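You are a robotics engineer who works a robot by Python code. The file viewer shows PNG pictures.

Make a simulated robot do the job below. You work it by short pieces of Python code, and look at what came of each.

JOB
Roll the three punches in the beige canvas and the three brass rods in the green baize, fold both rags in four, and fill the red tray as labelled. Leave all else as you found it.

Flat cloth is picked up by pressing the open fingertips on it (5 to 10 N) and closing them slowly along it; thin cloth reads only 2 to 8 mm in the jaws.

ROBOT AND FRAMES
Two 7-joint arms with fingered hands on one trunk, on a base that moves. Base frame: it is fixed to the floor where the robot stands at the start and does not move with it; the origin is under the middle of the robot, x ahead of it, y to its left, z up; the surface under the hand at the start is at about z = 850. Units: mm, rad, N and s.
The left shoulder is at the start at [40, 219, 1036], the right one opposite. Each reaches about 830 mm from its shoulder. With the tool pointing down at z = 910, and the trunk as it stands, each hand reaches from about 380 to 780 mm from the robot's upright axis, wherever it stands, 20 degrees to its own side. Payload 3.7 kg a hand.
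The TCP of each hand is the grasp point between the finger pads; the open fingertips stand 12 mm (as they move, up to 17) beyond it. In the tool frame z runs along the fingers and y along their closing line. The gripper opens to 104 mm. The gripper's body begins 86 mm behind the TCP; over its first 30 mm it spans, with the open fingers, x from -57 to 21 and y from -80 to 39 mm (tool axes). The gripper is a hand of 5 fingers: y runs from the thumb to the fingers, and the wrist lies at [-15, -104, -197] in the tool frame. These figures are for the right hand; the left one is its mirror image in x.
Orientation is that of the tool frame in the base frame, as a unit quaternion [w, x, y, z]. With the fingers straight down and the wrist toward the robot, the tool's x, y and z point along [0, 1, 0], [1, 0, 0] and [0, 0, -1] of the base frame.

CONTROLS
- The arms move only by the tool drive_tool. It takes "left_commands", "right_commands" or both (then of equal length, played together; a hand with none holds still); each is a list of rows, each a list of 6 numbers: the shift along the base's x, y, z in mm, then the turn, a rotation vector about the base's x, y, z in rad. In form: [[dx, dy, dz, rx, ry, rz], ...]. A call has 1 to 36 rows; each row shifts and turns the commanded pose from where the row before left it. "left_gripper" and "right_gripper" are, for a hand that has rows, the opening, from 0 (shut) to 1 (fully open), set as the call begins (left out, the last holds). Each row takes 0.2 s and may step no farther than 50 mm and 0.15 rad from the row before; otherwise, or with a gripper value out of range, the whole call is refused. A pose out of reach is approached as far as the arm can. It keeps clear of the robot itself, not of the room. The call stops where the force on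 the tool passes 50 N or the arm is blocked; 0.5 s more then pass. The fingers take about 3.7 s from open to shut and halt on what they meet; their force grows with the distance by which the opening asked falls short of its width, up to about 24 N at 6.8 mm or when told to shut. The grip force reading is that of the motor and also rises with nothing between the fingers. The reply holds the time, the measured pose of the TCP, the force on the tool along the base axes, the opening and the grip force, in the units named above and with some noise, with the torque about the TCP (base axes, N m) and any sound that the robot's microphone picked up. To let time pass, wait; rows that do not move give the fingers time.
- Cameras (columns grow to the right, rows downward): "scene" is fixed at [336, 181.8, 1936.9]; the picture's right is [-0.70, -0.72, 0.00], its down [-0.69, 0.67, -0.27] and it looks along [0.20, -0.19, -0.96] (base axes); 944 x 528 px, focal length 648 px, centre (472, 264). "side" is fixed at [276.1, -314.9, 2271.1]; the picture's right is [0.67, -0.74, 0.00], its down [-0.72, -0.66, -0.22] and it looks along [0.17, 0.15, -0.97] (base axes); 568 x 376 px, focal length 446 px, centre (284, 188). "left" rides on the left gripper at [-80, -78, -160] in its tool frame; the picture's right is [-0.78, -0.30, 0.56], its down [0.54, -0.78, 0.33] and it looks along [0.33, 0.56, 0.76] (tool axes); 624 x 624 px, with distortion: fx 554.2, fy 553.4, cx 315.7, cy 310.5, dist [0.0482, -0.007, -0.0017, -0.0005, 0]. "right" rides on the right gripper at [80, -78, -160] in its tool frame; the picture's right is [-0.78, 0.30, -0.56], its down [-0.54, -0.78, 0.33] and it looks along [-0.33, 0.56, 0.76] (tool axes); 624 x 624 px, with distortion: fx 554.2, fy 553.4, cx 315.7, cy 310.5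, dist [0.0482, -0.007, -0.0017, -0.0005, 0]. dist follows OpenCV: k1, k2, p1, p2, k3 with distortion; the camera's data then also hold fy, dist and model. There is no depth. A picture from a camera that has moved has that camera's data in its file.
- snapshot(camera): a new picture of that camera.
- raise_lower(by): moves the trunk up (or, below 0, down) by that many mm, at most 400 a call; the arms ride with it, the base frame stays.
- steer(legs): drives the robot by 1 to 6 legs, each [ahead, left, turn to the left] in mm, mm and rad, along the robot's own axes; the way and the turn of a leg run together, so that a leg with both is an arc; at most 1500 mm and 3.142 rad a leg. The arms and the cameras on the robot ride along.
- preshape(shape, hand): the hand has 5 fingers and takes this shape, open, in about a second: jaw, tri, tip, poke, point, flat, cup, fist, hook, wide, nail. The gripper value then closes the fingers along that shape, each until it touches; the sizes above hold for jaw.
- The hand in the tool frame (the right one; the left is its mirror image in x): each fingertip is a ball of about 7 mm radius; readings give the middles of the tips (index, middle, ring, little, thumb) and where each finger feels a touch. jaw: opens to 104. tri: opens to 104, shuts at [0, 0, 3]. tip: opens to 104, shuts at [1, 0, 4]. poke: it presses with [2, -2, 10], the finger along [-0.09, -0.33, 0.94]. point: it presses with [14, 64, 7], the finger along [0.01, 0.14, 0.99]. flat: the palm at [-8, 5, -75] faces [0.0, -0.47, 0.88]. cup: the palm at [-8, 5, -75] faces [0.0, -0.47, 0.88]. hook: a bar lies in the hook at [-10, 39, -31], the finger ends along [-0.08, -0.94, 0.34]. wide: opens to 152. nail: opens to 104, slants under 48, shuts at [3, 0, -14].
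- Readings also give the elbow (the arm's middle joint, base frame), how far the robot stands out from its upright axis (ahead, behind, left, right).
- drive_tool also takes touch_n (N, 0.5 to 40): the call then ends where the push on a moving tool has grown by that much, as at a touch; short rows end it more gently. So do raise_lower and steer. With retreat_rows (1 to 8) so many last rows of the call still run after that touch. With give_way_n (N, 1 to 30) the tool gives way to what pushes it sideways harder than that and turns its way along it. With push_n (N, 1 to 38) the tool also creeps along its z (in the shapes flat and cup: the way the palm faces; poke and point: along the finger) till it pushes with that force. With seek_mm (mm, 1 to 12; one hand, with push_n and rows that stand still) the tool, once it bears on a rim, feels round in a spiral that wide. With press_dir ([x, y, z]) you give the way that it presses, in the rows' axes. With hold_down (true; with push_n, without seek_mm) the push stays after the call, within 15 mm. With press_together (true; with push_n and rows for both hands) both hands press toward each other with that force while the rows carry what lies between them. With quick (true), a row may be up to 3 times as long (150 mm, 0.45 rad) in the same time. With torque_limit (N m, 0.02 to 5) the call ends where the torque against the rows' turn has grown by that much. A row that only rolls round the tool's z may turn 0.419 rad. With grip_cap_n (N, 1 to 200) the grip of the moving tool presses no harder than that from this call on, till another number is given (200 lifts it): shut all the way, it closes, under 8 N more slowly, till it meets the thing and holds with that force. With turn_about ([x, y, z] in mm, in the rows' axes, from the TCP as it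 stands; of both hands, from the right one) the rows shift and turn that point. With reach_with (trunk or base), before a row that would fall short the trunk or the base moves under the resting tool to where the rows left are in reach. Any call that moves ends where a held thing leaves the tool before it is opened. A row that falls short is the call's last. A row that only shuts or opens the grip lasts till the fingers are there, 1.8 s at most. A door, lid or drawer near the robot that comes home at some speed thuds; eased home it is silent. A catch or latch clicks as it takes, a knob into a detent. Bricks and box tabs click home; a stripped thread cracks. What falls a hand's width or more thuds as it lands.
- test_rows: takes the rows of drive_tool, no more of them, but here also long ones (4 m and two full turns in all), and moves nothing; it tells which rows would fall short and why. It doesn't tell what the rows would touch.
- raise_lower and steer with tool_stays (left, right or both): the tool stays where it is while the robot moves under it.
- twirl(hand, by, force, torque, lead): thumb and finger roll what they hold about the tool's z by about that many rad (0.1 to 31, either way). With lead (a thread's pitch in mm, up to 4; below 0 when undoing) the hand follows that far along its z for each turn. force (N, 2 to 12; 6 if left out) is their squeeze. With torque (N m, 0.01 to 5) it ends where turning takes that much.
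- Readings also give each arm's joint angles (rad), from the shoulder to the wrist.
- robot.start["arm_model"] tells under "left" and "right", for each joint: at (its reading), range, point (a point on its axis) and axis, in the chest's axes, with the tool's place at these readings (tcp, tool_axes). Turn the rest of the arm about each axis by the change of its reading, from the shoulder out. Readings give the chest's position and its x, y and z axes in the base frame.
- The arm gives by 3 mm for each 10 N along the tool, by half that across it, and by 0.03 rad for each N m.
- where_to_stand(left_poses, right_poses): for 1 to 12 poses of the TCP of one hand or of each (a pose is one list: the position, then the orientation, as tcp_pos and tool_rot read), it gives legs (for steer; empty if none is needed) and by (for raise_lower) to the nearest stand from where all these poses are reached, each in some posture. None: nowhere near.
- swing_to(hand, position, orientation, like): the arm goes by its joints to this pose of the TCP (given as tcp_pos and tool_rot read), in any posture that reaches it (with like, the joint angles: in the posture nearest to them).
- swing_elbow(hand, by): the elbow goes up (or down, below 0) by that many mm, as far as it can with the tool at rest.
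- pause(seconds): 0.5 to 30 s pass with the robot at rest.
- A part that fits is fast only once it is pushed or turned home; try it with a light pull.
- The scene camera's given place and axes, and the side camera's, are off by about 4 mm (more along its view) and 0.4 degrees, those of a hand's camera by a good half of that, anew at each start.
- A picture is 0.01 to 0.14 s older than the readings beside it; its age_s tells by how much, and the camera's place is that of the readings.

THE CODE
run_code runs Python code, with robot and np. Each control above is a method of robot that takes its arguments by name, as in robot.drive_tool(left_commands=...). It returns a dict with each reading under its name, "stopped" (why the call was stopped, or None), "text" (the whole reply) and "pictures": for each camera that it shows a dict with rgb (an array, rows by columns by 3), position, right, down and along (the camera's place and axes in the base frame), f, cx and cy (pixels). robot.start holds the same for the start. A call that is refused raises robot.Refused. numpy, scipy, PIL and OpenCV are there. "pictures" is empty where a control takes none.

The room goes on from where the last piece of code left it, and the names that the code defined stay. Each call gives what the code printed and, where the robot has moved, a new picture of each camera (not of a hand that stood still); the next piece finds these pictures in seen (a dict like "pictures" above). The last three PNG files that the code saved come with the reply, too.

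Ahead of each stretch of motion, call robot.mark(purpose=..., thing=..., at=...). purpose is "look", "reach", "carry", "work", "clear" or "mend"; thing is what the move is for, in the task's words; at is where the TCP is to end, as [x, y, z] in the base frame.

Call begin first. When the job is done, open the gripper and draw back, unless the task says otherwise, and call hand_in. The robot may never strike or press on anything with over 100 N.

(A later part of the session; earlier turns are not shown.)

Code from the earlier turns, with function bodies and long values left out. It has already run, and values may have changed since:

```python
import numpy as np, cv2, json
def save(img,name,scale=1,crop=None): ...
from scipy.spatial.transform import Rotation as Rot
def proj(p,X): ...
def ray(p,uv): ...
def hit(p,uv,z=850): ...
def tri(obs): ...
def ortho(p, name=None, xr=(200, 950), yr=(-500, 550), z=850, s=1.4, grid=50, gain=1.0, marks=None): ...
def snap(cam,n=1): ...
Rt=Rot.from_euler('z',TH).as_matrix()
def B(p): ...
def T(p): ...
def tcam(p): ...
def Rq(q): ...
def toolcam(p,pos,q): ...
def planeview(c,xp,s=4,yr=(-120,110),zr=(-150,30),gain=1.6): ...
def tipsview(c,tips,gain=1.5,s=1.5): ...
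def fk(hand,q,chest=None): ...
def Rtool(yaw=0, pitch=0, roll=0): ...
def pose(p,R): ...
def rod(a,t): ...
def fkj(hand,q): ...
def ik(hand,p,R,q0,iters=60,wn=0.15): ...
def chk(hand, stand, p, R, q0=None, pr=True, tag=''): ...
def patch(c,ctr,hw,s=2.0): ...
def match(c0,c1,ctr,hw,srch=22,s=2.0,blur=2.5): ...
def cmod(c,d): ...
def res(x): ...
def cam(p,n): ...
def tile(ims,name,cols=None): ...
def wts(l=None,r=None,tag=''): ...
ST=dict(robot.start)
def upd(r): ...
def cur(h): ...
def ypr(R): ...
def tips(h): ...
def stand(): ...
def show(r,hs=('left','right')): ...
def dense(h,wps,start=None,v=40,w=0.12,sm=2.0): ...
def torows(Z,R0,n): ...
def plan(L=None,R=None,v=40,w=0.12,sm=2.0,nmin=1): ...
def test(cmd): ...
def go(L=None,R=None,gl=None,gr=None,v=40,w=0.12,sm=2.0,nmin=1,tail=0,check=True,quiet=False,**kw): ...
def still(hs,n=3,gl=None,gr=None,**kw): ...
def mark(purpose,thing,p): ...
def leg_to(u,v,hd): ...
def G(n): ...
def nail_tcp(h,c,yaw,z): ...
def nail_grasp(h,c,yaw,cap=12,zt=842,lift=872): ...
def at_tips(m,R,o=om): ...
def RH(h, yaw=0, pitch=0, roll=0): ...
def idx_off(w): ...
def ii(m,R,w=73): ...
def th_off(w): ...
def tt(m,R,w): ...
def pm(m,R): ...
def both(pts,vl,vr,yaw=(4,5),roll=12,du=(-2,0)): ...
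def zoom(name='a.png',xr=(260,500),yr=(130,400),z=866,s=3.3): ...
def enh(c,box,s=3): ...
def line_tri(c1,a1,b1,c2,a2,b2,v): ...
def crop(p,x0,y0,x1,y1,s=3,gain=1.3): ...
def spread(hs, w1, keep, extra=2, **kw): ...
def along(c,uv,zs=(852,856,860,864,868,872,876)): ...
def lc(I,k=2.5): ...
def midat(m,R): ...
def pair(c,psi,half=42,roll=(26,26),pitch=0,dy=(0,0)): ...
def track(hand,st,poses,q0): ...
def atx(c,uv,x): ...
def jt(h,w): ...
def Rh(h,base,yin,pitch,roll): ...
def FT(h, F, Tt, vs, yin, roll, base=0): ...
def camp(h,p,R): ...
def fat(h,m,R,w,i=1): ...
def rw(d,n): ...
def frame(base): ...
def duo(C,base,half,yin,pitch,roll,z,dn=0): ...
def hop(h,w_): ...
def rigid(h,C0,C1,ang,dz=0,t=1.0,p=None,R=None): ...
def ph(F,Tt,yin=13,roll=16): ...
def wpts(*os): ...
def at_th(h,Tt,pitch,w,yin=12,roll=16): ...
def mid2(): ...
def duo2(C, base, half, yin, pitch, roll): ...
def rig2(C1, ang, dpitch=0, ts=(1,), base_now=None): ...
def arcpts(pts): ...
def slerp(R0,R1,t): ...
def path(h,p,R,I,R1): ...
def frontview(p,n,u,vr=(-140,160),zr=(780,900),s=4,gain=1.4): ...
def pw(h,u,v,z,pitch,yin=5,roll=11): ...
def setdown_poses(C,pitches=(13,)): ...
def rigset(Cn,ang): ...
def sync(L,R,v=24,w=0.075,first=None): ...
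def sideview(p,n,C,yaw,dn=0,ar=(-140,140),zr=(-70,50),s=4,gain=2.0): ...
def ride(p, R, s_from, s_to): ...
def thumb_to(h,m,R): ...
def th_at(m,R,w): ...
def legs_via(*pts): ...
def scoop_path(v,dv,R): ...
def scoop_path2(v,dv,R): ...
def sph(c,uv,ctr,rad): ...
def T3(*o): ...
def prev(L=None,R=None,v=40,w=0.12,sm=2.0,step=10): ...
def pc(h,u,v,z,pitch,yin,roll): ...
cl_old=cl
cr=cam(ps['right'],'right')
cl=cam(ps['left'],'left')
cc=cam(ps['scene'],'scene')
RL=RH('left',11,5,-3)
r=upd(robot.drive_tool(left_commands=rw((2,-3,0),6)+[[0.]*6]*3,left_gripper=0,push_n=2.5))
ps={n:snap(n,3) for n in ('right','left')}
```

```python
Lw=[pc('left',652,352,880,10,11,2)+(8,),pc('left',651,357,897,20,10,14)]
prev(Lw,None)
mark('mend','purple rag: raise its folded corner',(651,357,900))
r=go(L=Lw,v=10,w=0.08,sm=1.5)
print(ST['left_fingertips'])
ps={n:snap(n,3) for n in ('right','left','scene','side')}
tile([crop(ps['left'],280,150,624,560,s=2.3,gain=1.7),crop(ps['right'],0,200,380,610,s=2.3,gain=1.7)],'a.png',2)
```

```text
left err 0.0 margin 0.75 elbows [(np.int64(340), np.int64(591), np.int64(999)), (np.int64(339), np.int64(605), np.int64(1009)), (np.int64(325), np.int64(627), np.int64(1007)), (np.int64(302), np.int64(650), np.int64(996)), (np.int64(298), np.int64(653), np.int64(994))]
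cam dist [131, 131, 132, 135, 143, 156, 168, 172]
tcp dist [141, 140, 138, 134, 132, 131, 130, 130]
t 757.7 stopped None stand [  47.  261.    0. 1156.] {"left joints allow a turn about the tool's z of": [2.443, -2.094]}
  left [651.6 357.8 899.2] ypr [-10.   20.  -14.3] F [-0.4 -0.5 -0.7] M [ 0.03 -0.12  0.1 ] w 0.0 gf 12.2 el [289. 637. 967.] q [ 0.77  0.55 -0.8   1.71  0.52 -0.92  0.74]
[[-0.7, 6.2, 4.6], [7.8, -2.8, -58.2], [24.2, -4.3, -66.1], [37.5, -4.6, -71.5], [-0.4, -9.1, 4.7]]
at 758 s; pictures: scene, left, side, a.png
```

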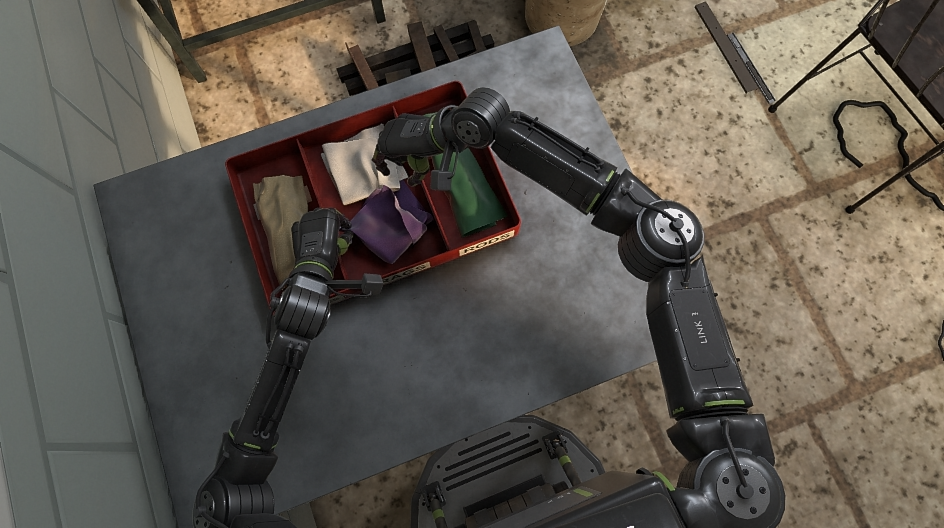

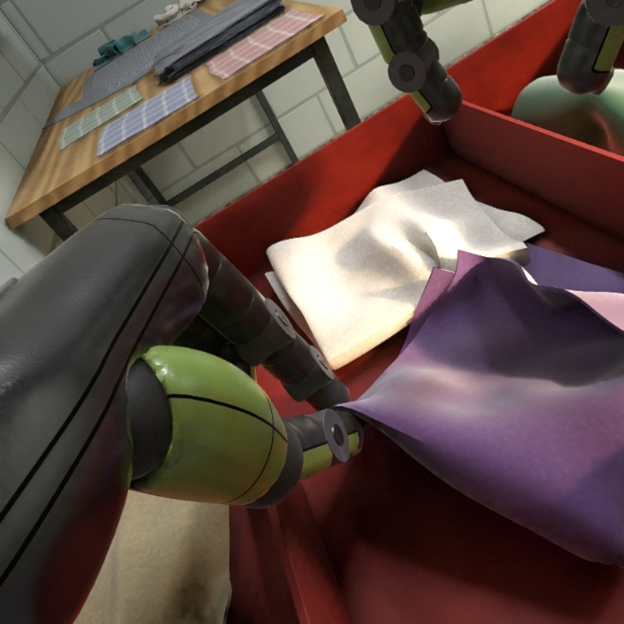

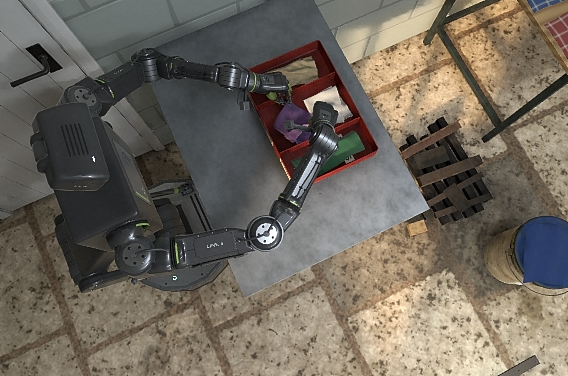

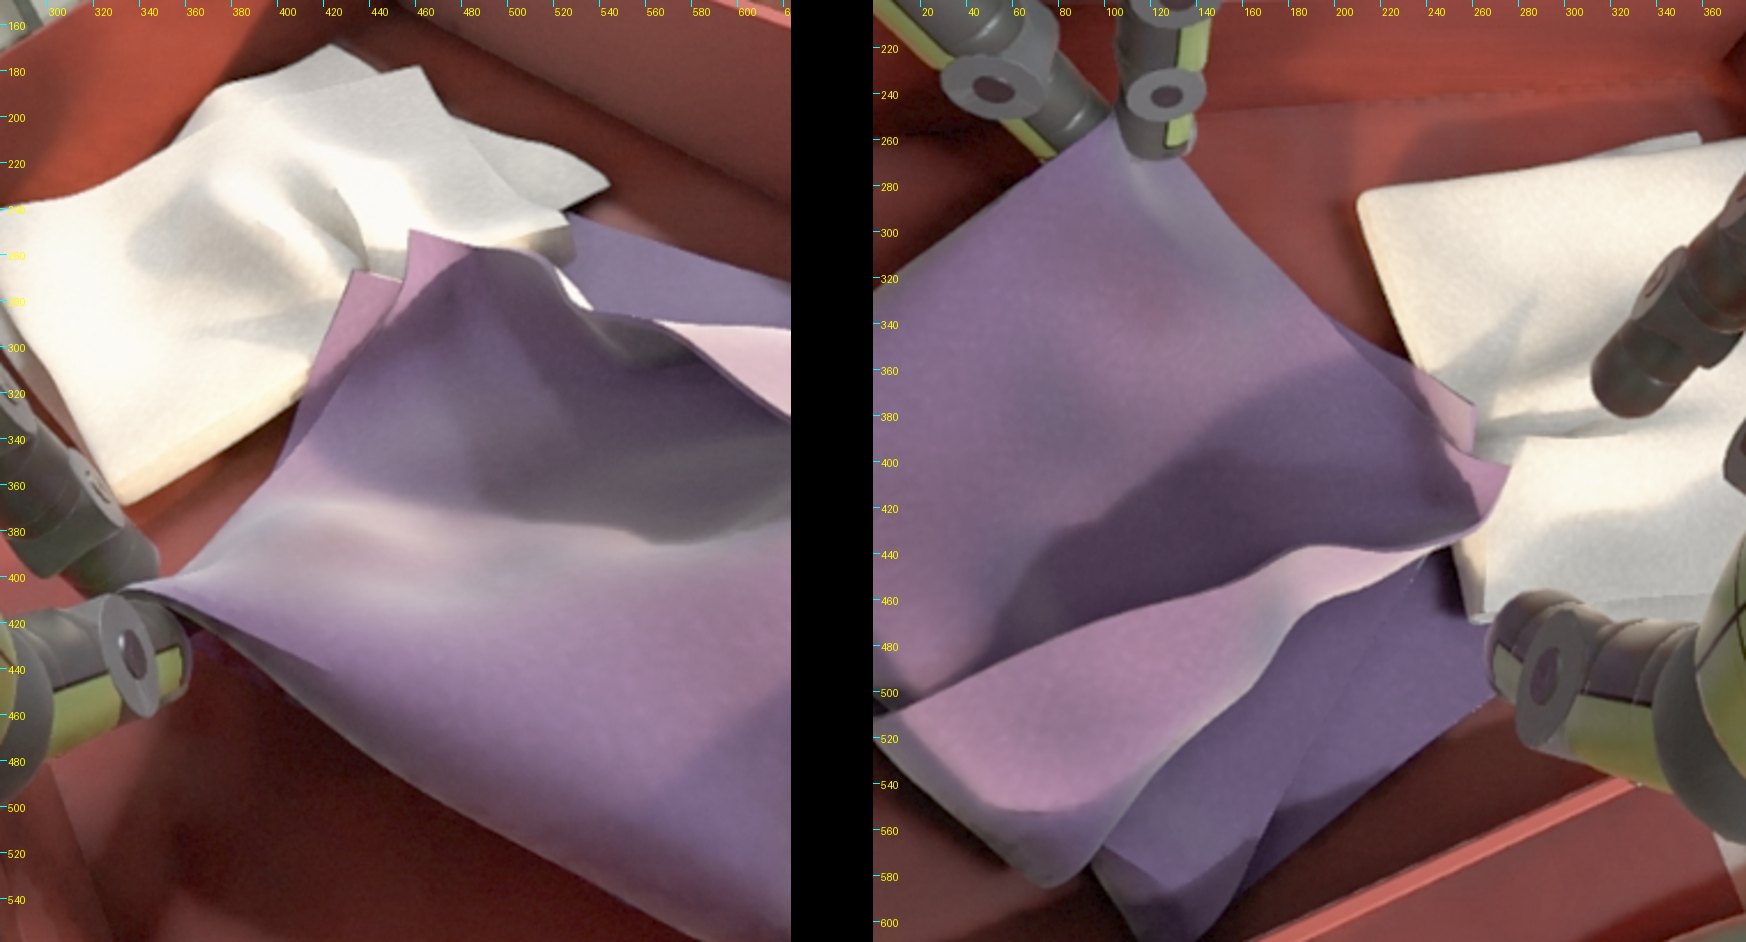

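```python
cr=cam(ps['right'],'right'); cl=cam(ps['left'],'left'); cc=cam(ps['scene'],'scene'); cs=cam(ps['side'],'side')
print('A',T3((cr,(276,402)),(cl,(458,249))))
print('M',T3((cr,(260,375)),(cl,(433,266))))
print('split',T3((cr,(194,333)),(cl,(398,354))))
print('white nl',T3((cr,(211,285)),(cl,(335,366))))
print('white bulge corner',T3((cr,(260,469)),(cl,(527,250))))
print('Rindex',T3((cr,(329,364)),(cl,(441,105))),'Rthumb',T3((cr,(286,477)),(cl,(583,75))), tips('right').round(0)[[0,4]])
# epipolar matching along edges
def curve3(c1,p1,c2,poly):
    P=np.array(poly,float); out=[]
    S=np.vstack([P[i]+(P[i+1]-P[i])*t for i in range(len(P)-1) for t in np.linspace(0,1,40)])
    for a in p1:
        best=min(((np.abs(np.array(tri([(c1,np.array(a,float)),(c2,s)])[1])).sum(),tuple(s)) for s in S))
        out.append(np.round(tri([(c1,np.array(a,float)),(c2,np.array(best[1]))])[0]))
    return np.array(out)
print(curve3(cr,[(250,368),(230,356),(210,344),(180,318),(155,292)],cl,[(433,266),(420,297),(408,325),(398,354),(378,378),(360,398)]))
tile([ortho(c,None,xr=(560,770),yr=(200,410),z=872,s=3.1,grid=20,gain=1.7) for c in (cc,cl,cr)],'a.png',3)
```

```text
A (array([722., 270., 876.]), [array([-1. ,  1.9]), array([-2.2, -0.7])])
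M (array([718., 285., 878.]), [array([-0.8,  1.6]), array([-1.9, -0.6])])
split (array([699., 322., 860.]), [array([-1.3,  2.4]), array([-3.1, -1.1])])
white nl (array([719., 350., 858.]), [array([-1.8,  3.6]), array([-4.4, -1.6])])
white bulge corner (array([708., 244., 864.]), [array([-0.,  0.]), array([-0., -0.])])
Rindex (array([710., 261., 947.]), [array([-0.8,  1.7]), array([-1.8, -0.6])]) Rthumb (array([677., 227., 945.]), [array([-1.6,  2.9]), array([-3.4, -0.5])]) [[703. 262. 951.]
 [674. 228. 948.]]
[[742. 308. 826.]
 [732. 319. 827.]
 [715. 323. 841.]
 [700. 338. 850.]
 [685. 347. 864.]]
at 758 s; pictures: a.png
```

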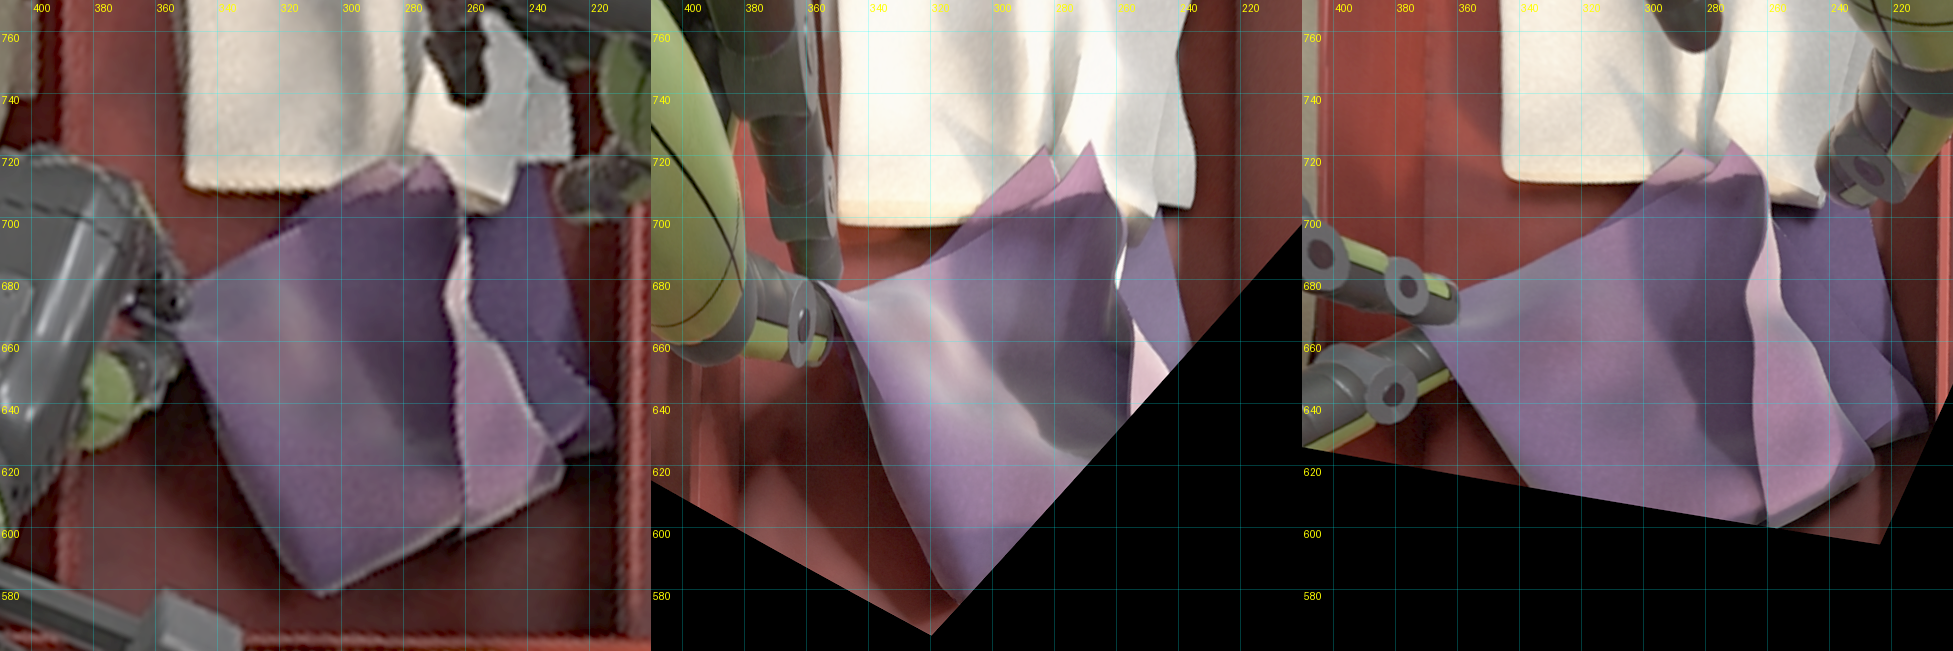

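```python
Lw=[pc('left',640,358,925,20,10,14),pc('left',612,352,955,18,10,14)]
prev(Lw,None)
mark('mend','purple rag: lift the upper half by its folded corner',(612,352,958))
r=go(L=Lw,v=12,w=0.08,sm=1.5)
print(ST['left_fingertips'])
ps={n:snap(n,3) for n in ('right','left','scene','side')}
tile([crop(ps['left'],240,200,624,624,s=2.2,gain=1.7),crop(ps['right'],0,200,380,624,s=2.2,gain=1.7)],'a.png',2)
```

```text
left err 0.0 margin 0.61 elbows [(np.int64(289), np.int64(637), np.int64(968)), (np.int64(291), np.int64(640), np.int64(973)), (np.int64(295), np.int64(649), np.int64(985)), (np.int64(299), np.int64(656), np.int64(998)), (np.int64(300), np.int64(659), np.int64(1003))]
cam dist [173, 172, 170, 168, 166, 167, 168, 168]
tcp dist [130, 130, 128, 126, 127, 129, 131, 132]
t 759.7 stopped None stand [  47.  261.    0. 1156.] {"left joints allow a turn about the tool's z of": [3.491, -1.222]}
  left [612.5 352.2 959.7] ypr [-10.  18. -14.] F [-0.3 -0.2 -0.9] M [-0.   -0.12  0.08] w 0.0 gf 11.7 el [297. 647. 985.] q [ 0.84  0.58 -0.77  1.91  0.57 -1.17  0.8 ]
[[-0.7, 6.2, 4.6], [7.8, -2.8, -58.2], [24.2, -4.3, -66.1], [37.5, -4.6, -71.5], [-0.4, -9.1, 4.7]]
at 760 s; pictures: scene, left, side, a.png
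```

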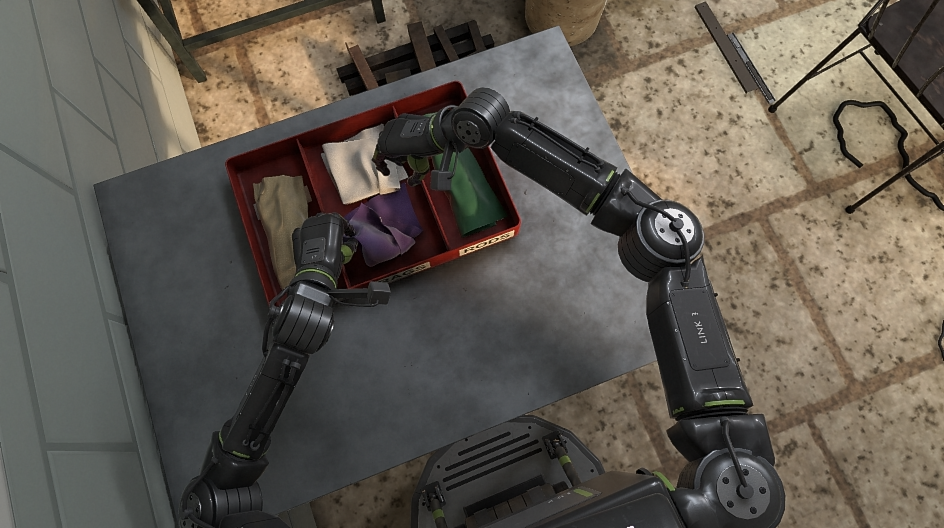

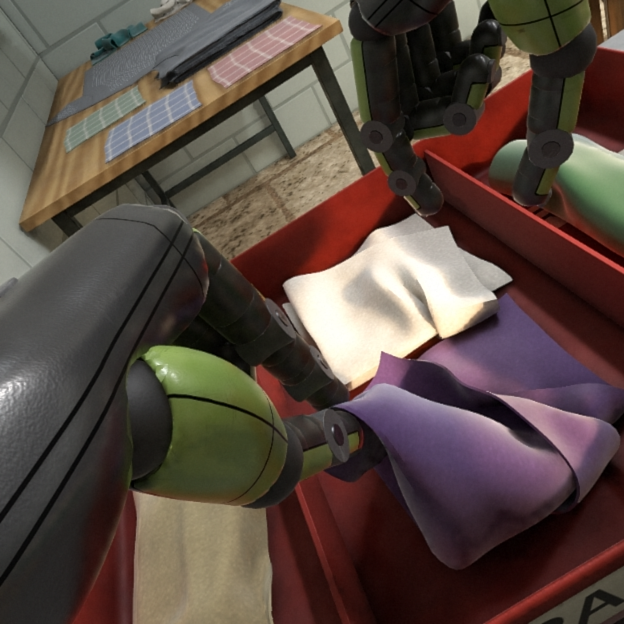

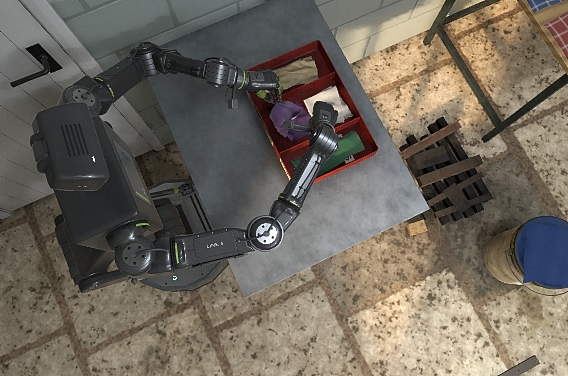

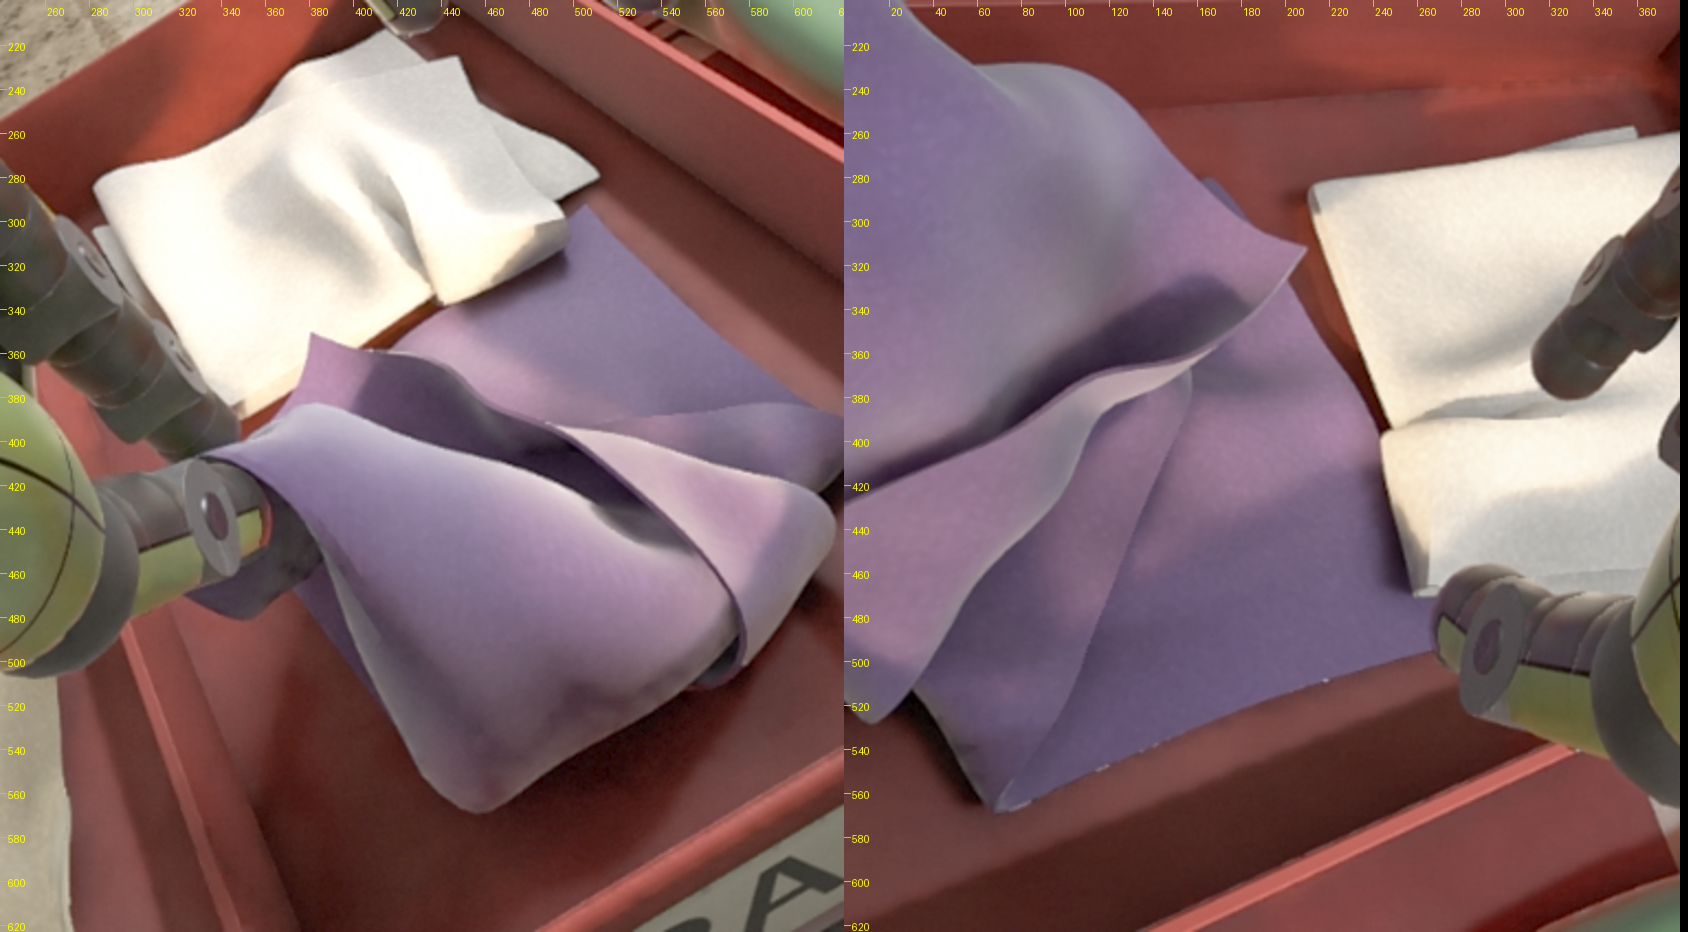

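```python
cr=cam(ps['right'],'right'); cl=cam(ps['left'],'left'); cc=cam(ps['scene'],'scene'); cs=cam(ps['side'],'side')
print('A',T3((cr,(209,312)),(cl,(381,350))))
print('low fold corner',T3((cr,(165,280)),(cl,(326,471))),T3((cr,(165,280)),(cl,(350,480))))
print('M edge',T3((cr,(156,370)),(cl,(505,392))))
print(proj(cl,np.array([684,345,860.])),proj(cr,np.array([684,345,860.])))
tile([crop(ps['scene'],335,175,440,275,s=8.6,gain=1.7),crop(ps['side'],262,88,332,148,s=13,gain=1.4)],'a.png',2)
tile([ortho(c,None,xr=(560,770),yr=(200,410),z=872,s=3.1,grid=20,gain=1.7) for c in (cc,cl,cr)],'b.png',3)
```

```text
A (array([698., 319., 888.]), [array([-1.5,  2.4]), array([-2.4, -1. ])])
low fold corner (array([718., 390., 801.]), [array([-1.1,  1.8]), array([-1.9, -1. ])]) (array([710., 383., 802.]), [array([-9.4, 11.7]), array([-13.1,  -7.7])])
M edge (array([654., 289., 881.]), [array([-26. ,  27.5]), array([-31. , -15.7])])
[368.29081739 419.66684331] [151.88467885 302.0811272 ]
at 760 s; pictures: a.png, b.png
```

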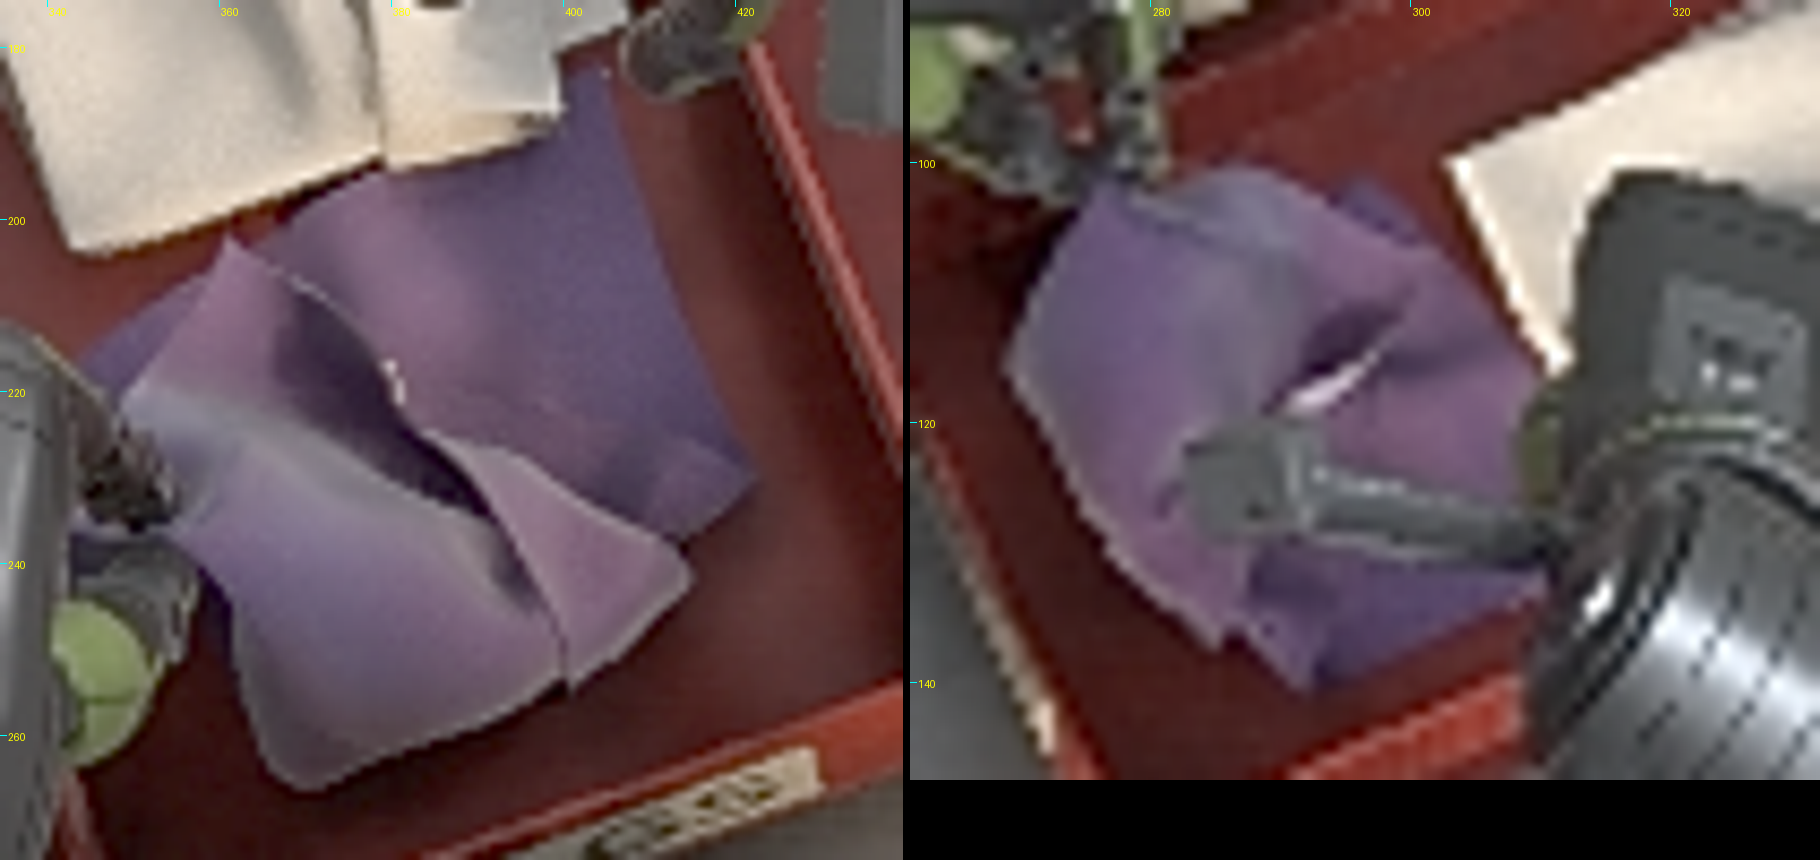

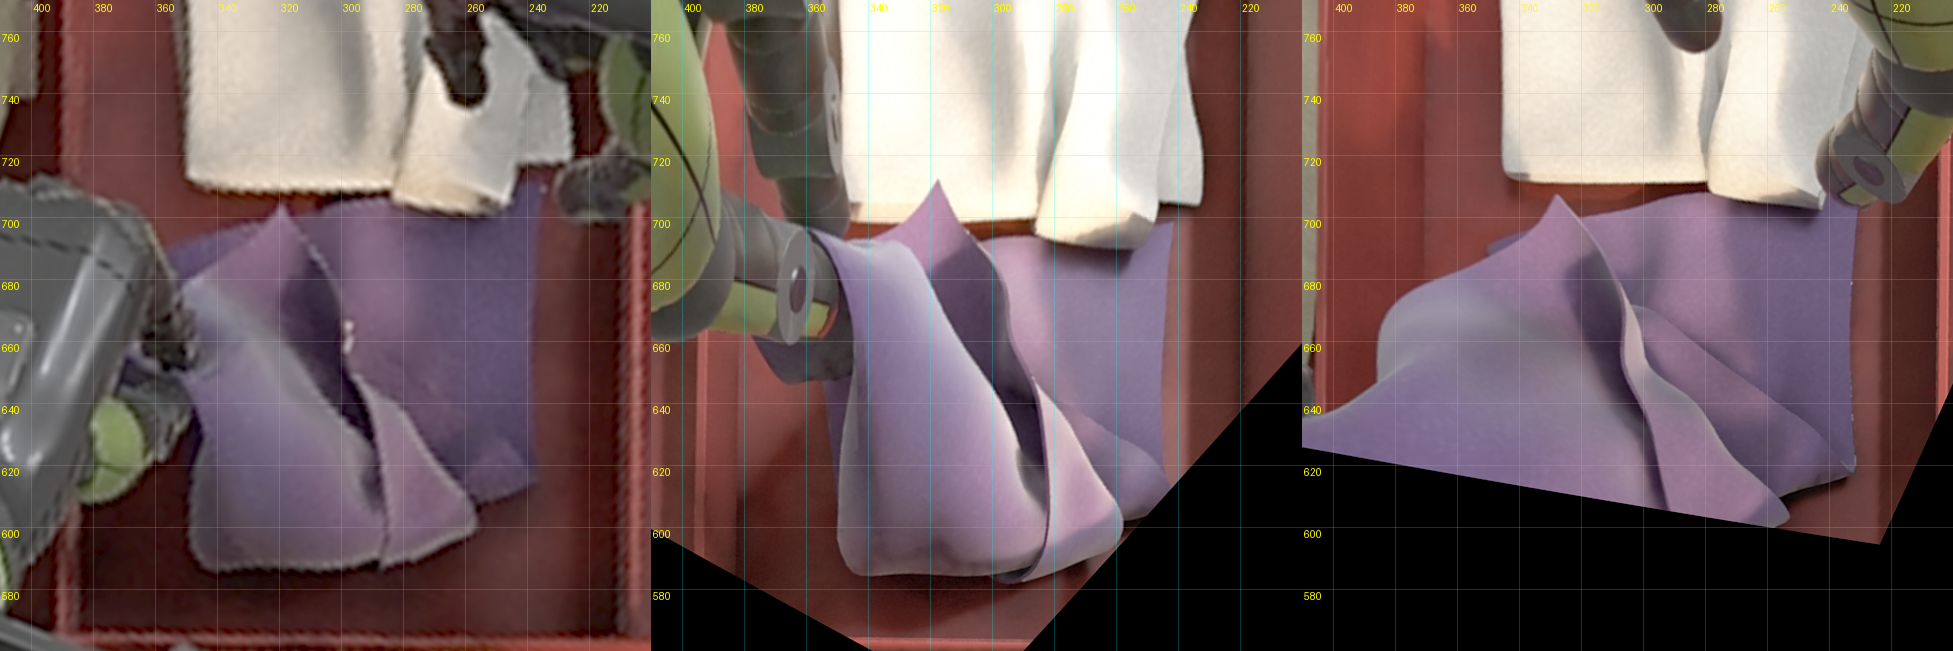

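```python
Lw=[pc('left',615,335,1030,22,8,10),pc('left',625,320,1110,32,5,6),pc('left',615,320,1185,42,5,3)]
Rw=[pc('right',670,205,1000,10,40,12),pc('right',600,160,1040,25,30,12)]
prev(Lw,Rw,v=30)
for p,R in Lw: print(robot.where_to_stand(left_poses=[list(B(p))+list(np.roll(Rot.from_matrix(Rt@R).as_quat(),1))])['text'][:150])
```

```text
left err 0.0 margin 0.49 elbows [(np.int64(298), np.int64(649), np.int64(990)), (np.int64(324), np.int64(645), np.int64(1024)), (np.int64(355), np.int64(635), np.int64(1086)), (np.int64(364), np.int64(636), np.int64(1155)), (np.int64(361), np.int64(640), np.int64(1176))]
right err 0.0 margin 0.61 elbows [(np.int64(396), np.int64(-31), np.int64(1111)), (np.int64(385), np.int64(-62), np.int64(1103)), (np.int64(351), np.int64(-129), np.int64(1098)), (np.int64(304), np.int64(-183), np.int64(1091)), (np.int64(294), np.int64(-191), np.int64(1089))]
cam dist [167, 165, 158, 152, 143, 145, 158, 164]
tcp dist [132, 132, 136, 144, 155, 178, 205, 216]
legs: []
by: 0.0
legs: []
by: 0.0
legs: []
by: 0.0
at 760 s; pictures: scene, side
```

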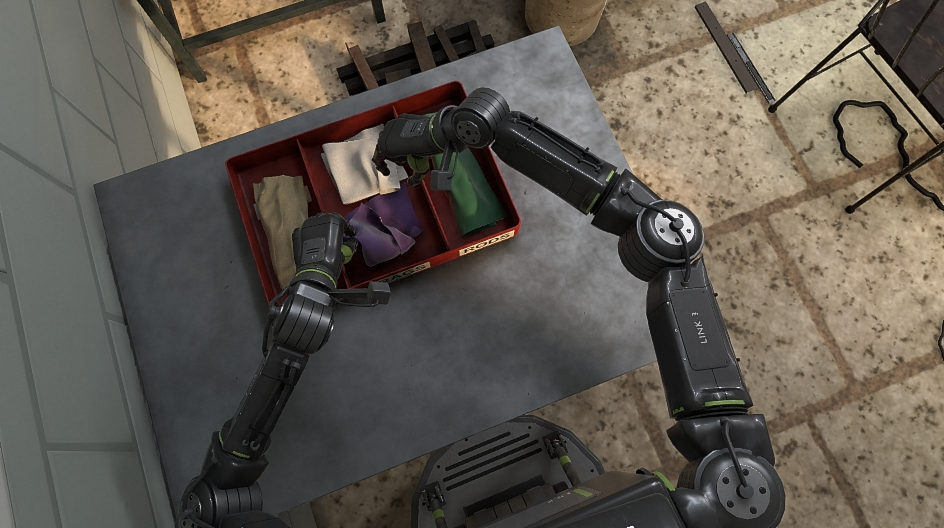

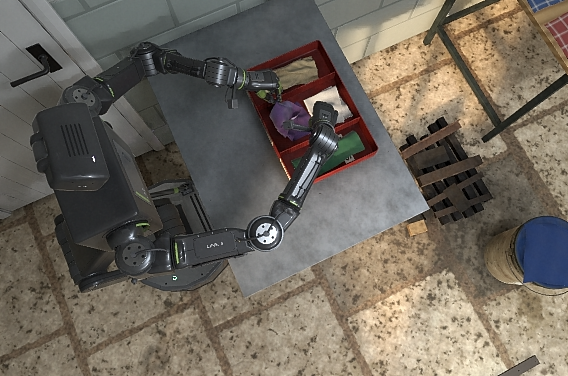

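```python
mark('mend','purple rag: lift it out to line up its layers',(615,320,1187))
r=go(L=Lw,R=Rw,v=20,w=0.1)
print(ST['left_fingertips'])
ps={n:snap(n,3) for n in ('right','left','scene','side')}
```

```text
t 763.8 stopped None stand [  47.  261.    0. 1156.] {"left joints allow a turn about the tool's z of": [4.014, -0.698], "right joints allow a turn about the tool's z of": [2.618, -0.175]}
  left [ 613.7  320.  1187.8] ypr [-5.3 42.1 -2.6] F [-0.2 -1.2 -2.4] M [-0.   -0.31  0.22] w 0.0 gf 12.5 el [ 374.  589. 1079.] q [ 1.26  0.39 -0.82  2.03  0.25 -1.56  0.9 ]
  right [ 600.2  159.6 1044.3] ypr [30.2 24.8 12. ] F [-0.5 -0.6  0.7] M [-0.02 -0.01  0.  ] w 28.3 gf 0.1 el [ 289. -200. 1136.] q [ 1.45  0.94 -1.35  1.89  1.19 -0.65  0.6 ]
[[-1.6, 4.1, 5.0], [7.8, -2.8, -58.2], [24.2, -4.3, -66.1], [37.5, -4.6, -71.5], [-0.4, -9.1, 4.7]]
at 765 s; pictures: scene, right, left, side
```

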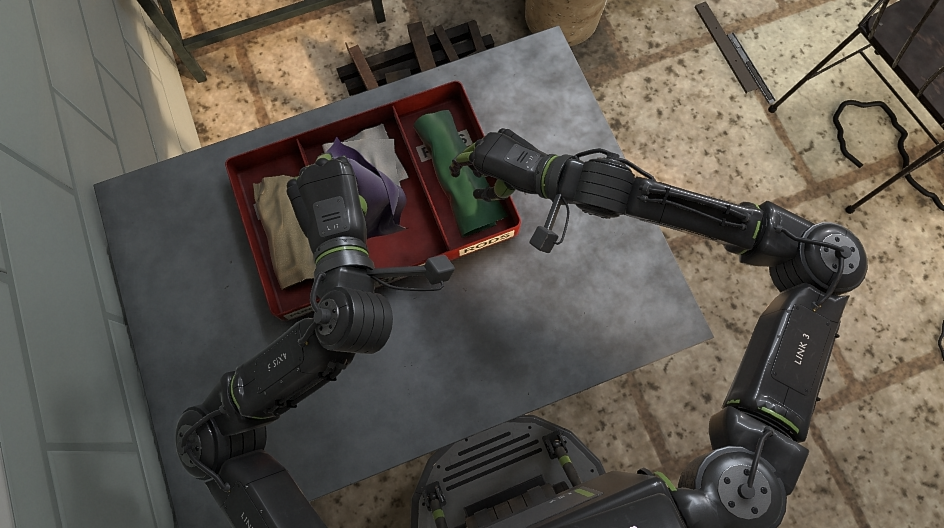

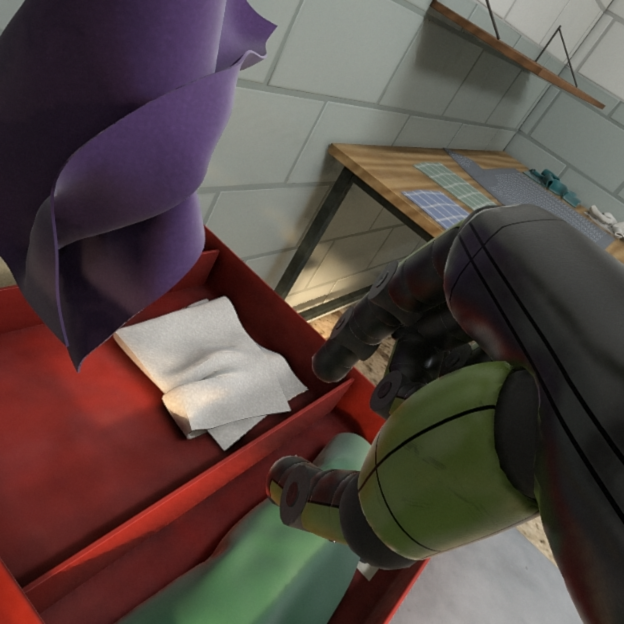

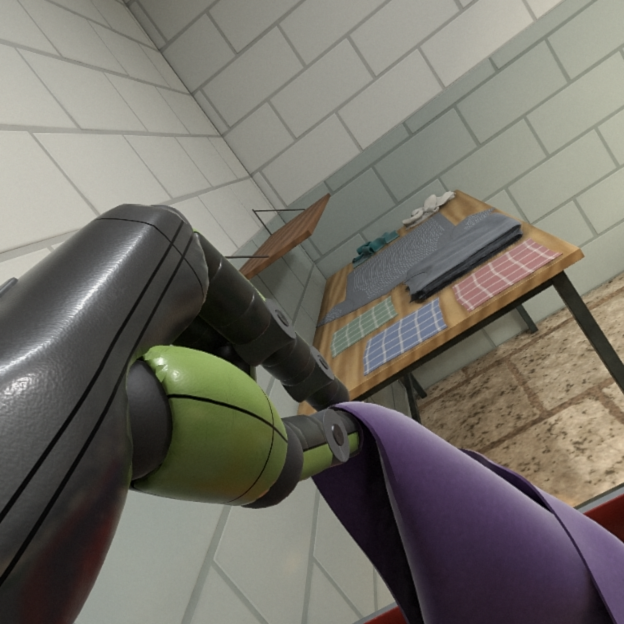

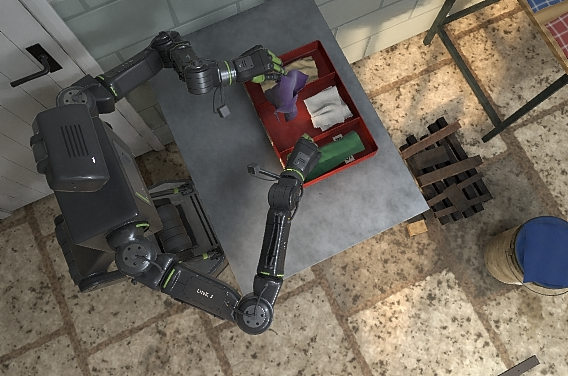

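```python
tile([crop(ps['right'],0,0,320,390,s=2.6,gain=2.2),crop(ps['scene'],300,125,420,250,s=8,gain=1.9)],'a.png',2)
tile([crop(ps['side'],245,50,325,130,s=11,gain=1.5),crop(ps['left'],280,370,624,624,s=2.6,gain=2.0)],'b.png',2)
```

```text
at 765 s; pictures: a.png, b.png
```

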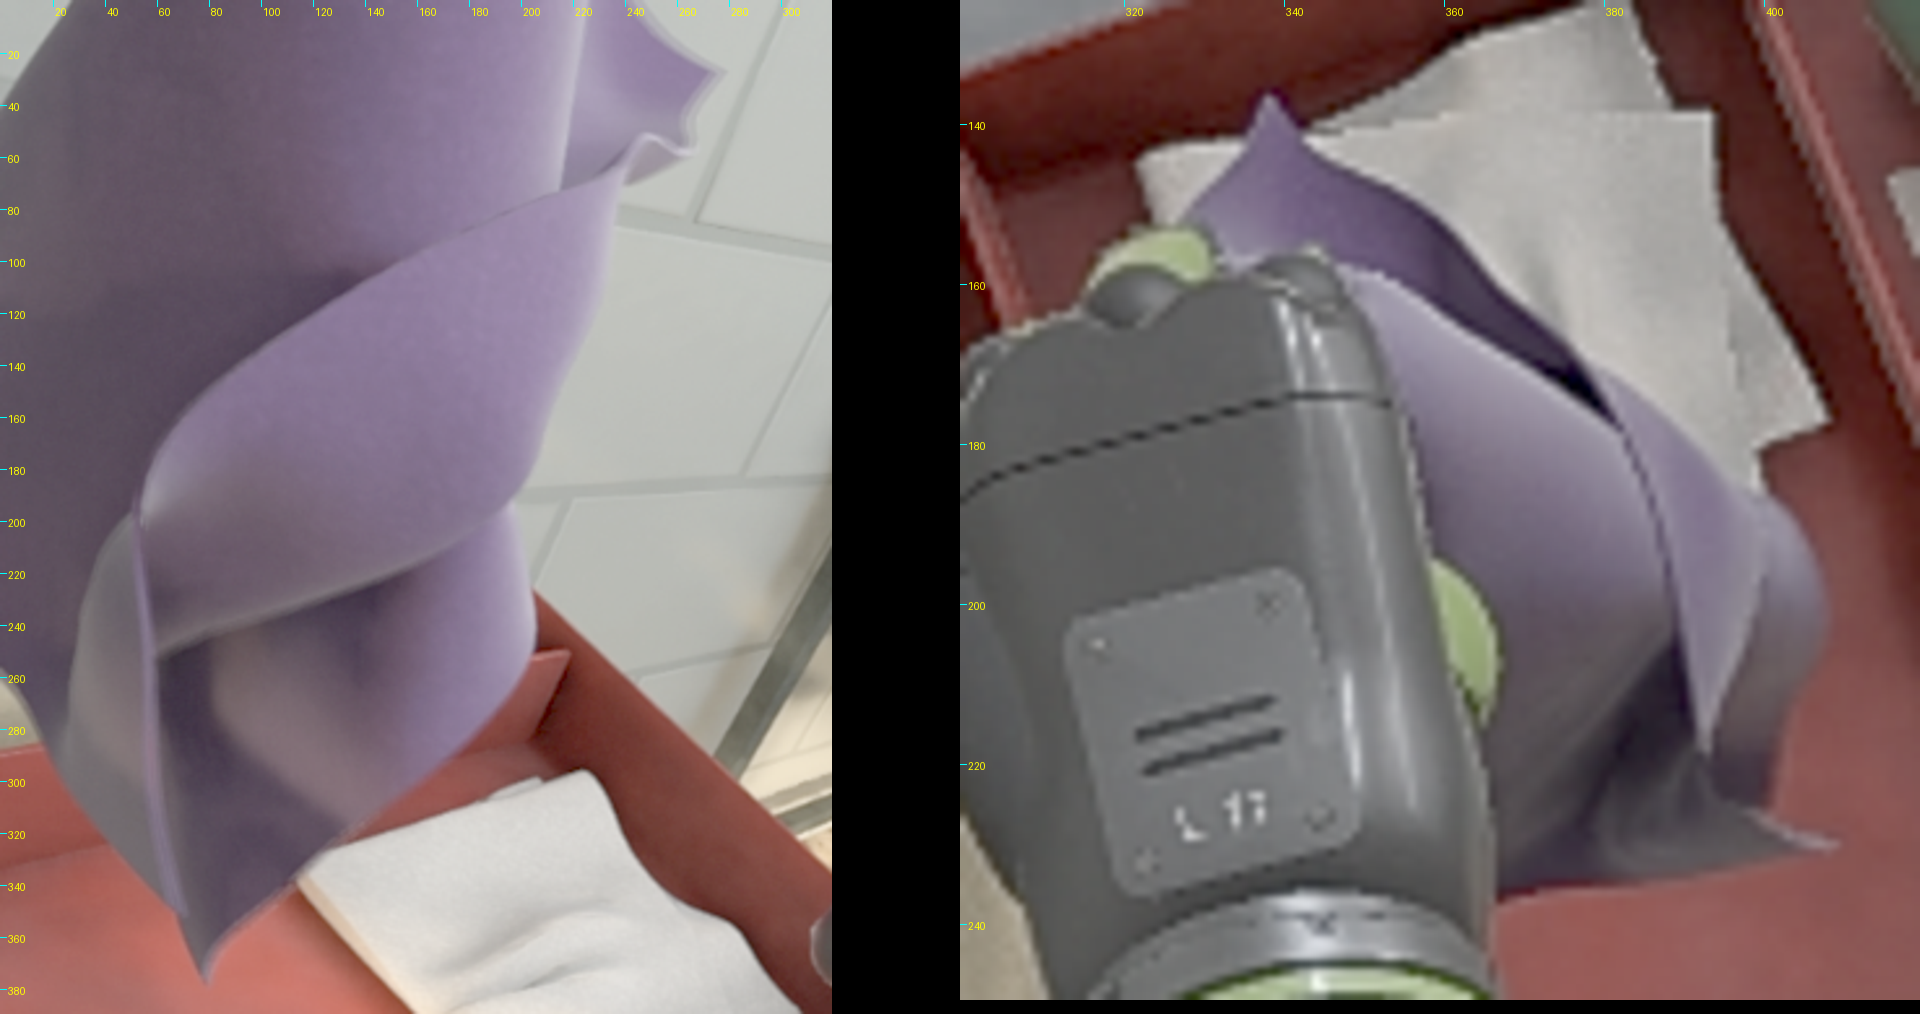

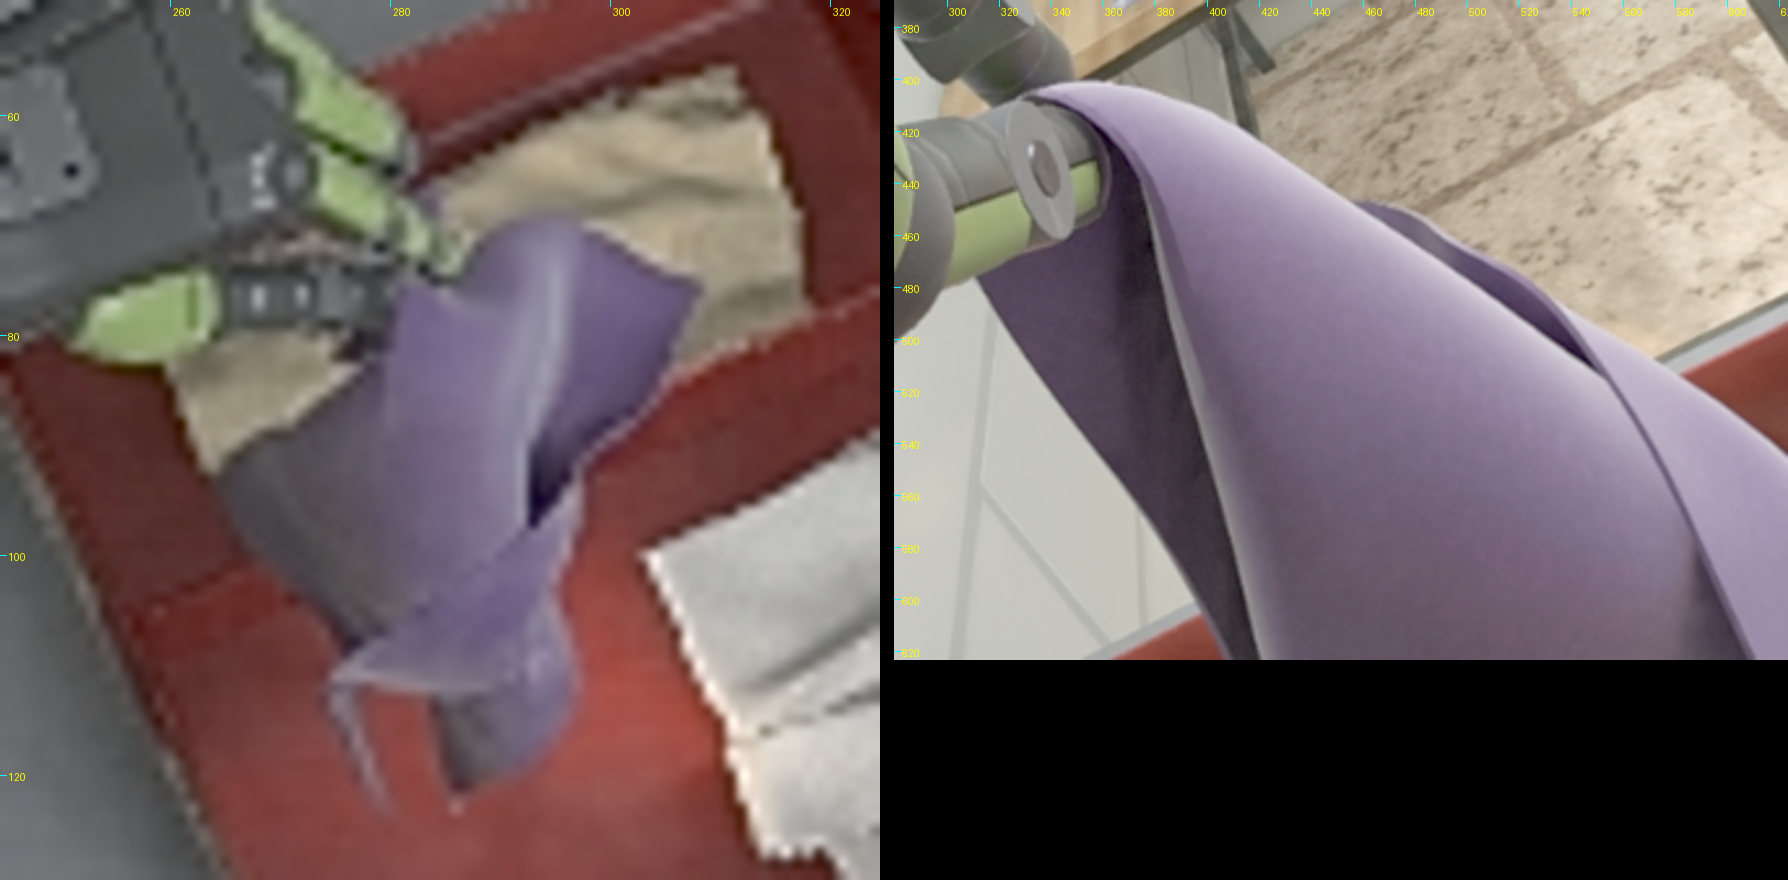

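```python
cr=cam(ps['right'],'right'); cl=cam(ps['left'],'left'); cc=cam(ps['scene'],'scene'); cs=cam(ps['side'],'side')
pin=tips('left')[[0,4]].mean(0); print(pin, proj(cs,pin))
for rad in (195,205,215): 
    s=sph(cs,(264.3,92),pin,rad); print(rad,s[1],np.round(proj(cr,s[1])),np.round(proj(cl,s[1])),np.round(proj(cc,s[1])))
print('A',T3((cr,(276,27)),(cs,(308,76)),(cc,(338,136))))
print('B1',T3((cr,(69,350)),(cs,(279.5,124)),(cc,(409,230))))
print('B2',T3((cr,(79,376)),(cs,(286,122.5))))
print('hem kink',T3((cr,(52,192)),(cs,(275,111.5)),(cc,(392.5,219))))
```

```text
[ 614.92738946  318.6549434  1182.56274697] [280.30003392  75.27366225]
195 [587. 375. 998.] [-73. 162.] [499. 901.] [338. 251.]
205 [588. 379. 989.] [-78. 174.] [502. 915.] [336. 253.]
215 [590. 384. 979.] [-81. 185.] [503. 928.] [334. 255.]
A (array([ 699.,  311., 1121.]), [array([-0.6, -1.6]), array([ 0.6, -0.1]), array([0.4, 0.9])])
B1 (array([587., 262., 982.]), [array([-10.2,  -3.5]), array([0.7, 0.9]), array([-0.4, -1.3])])
B2 (array([615., 275., 939.]), [array([-3.9, -2.5]), array([0.6, 0.5])])
hem kink (array([ 581.,  282., 1050.]), [array([ 5.8, -2. ]), array([ 0.5, -0.1]), array([0.2, 2.4])])
at 765 s; pictures: none, as the robot has not moved
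```

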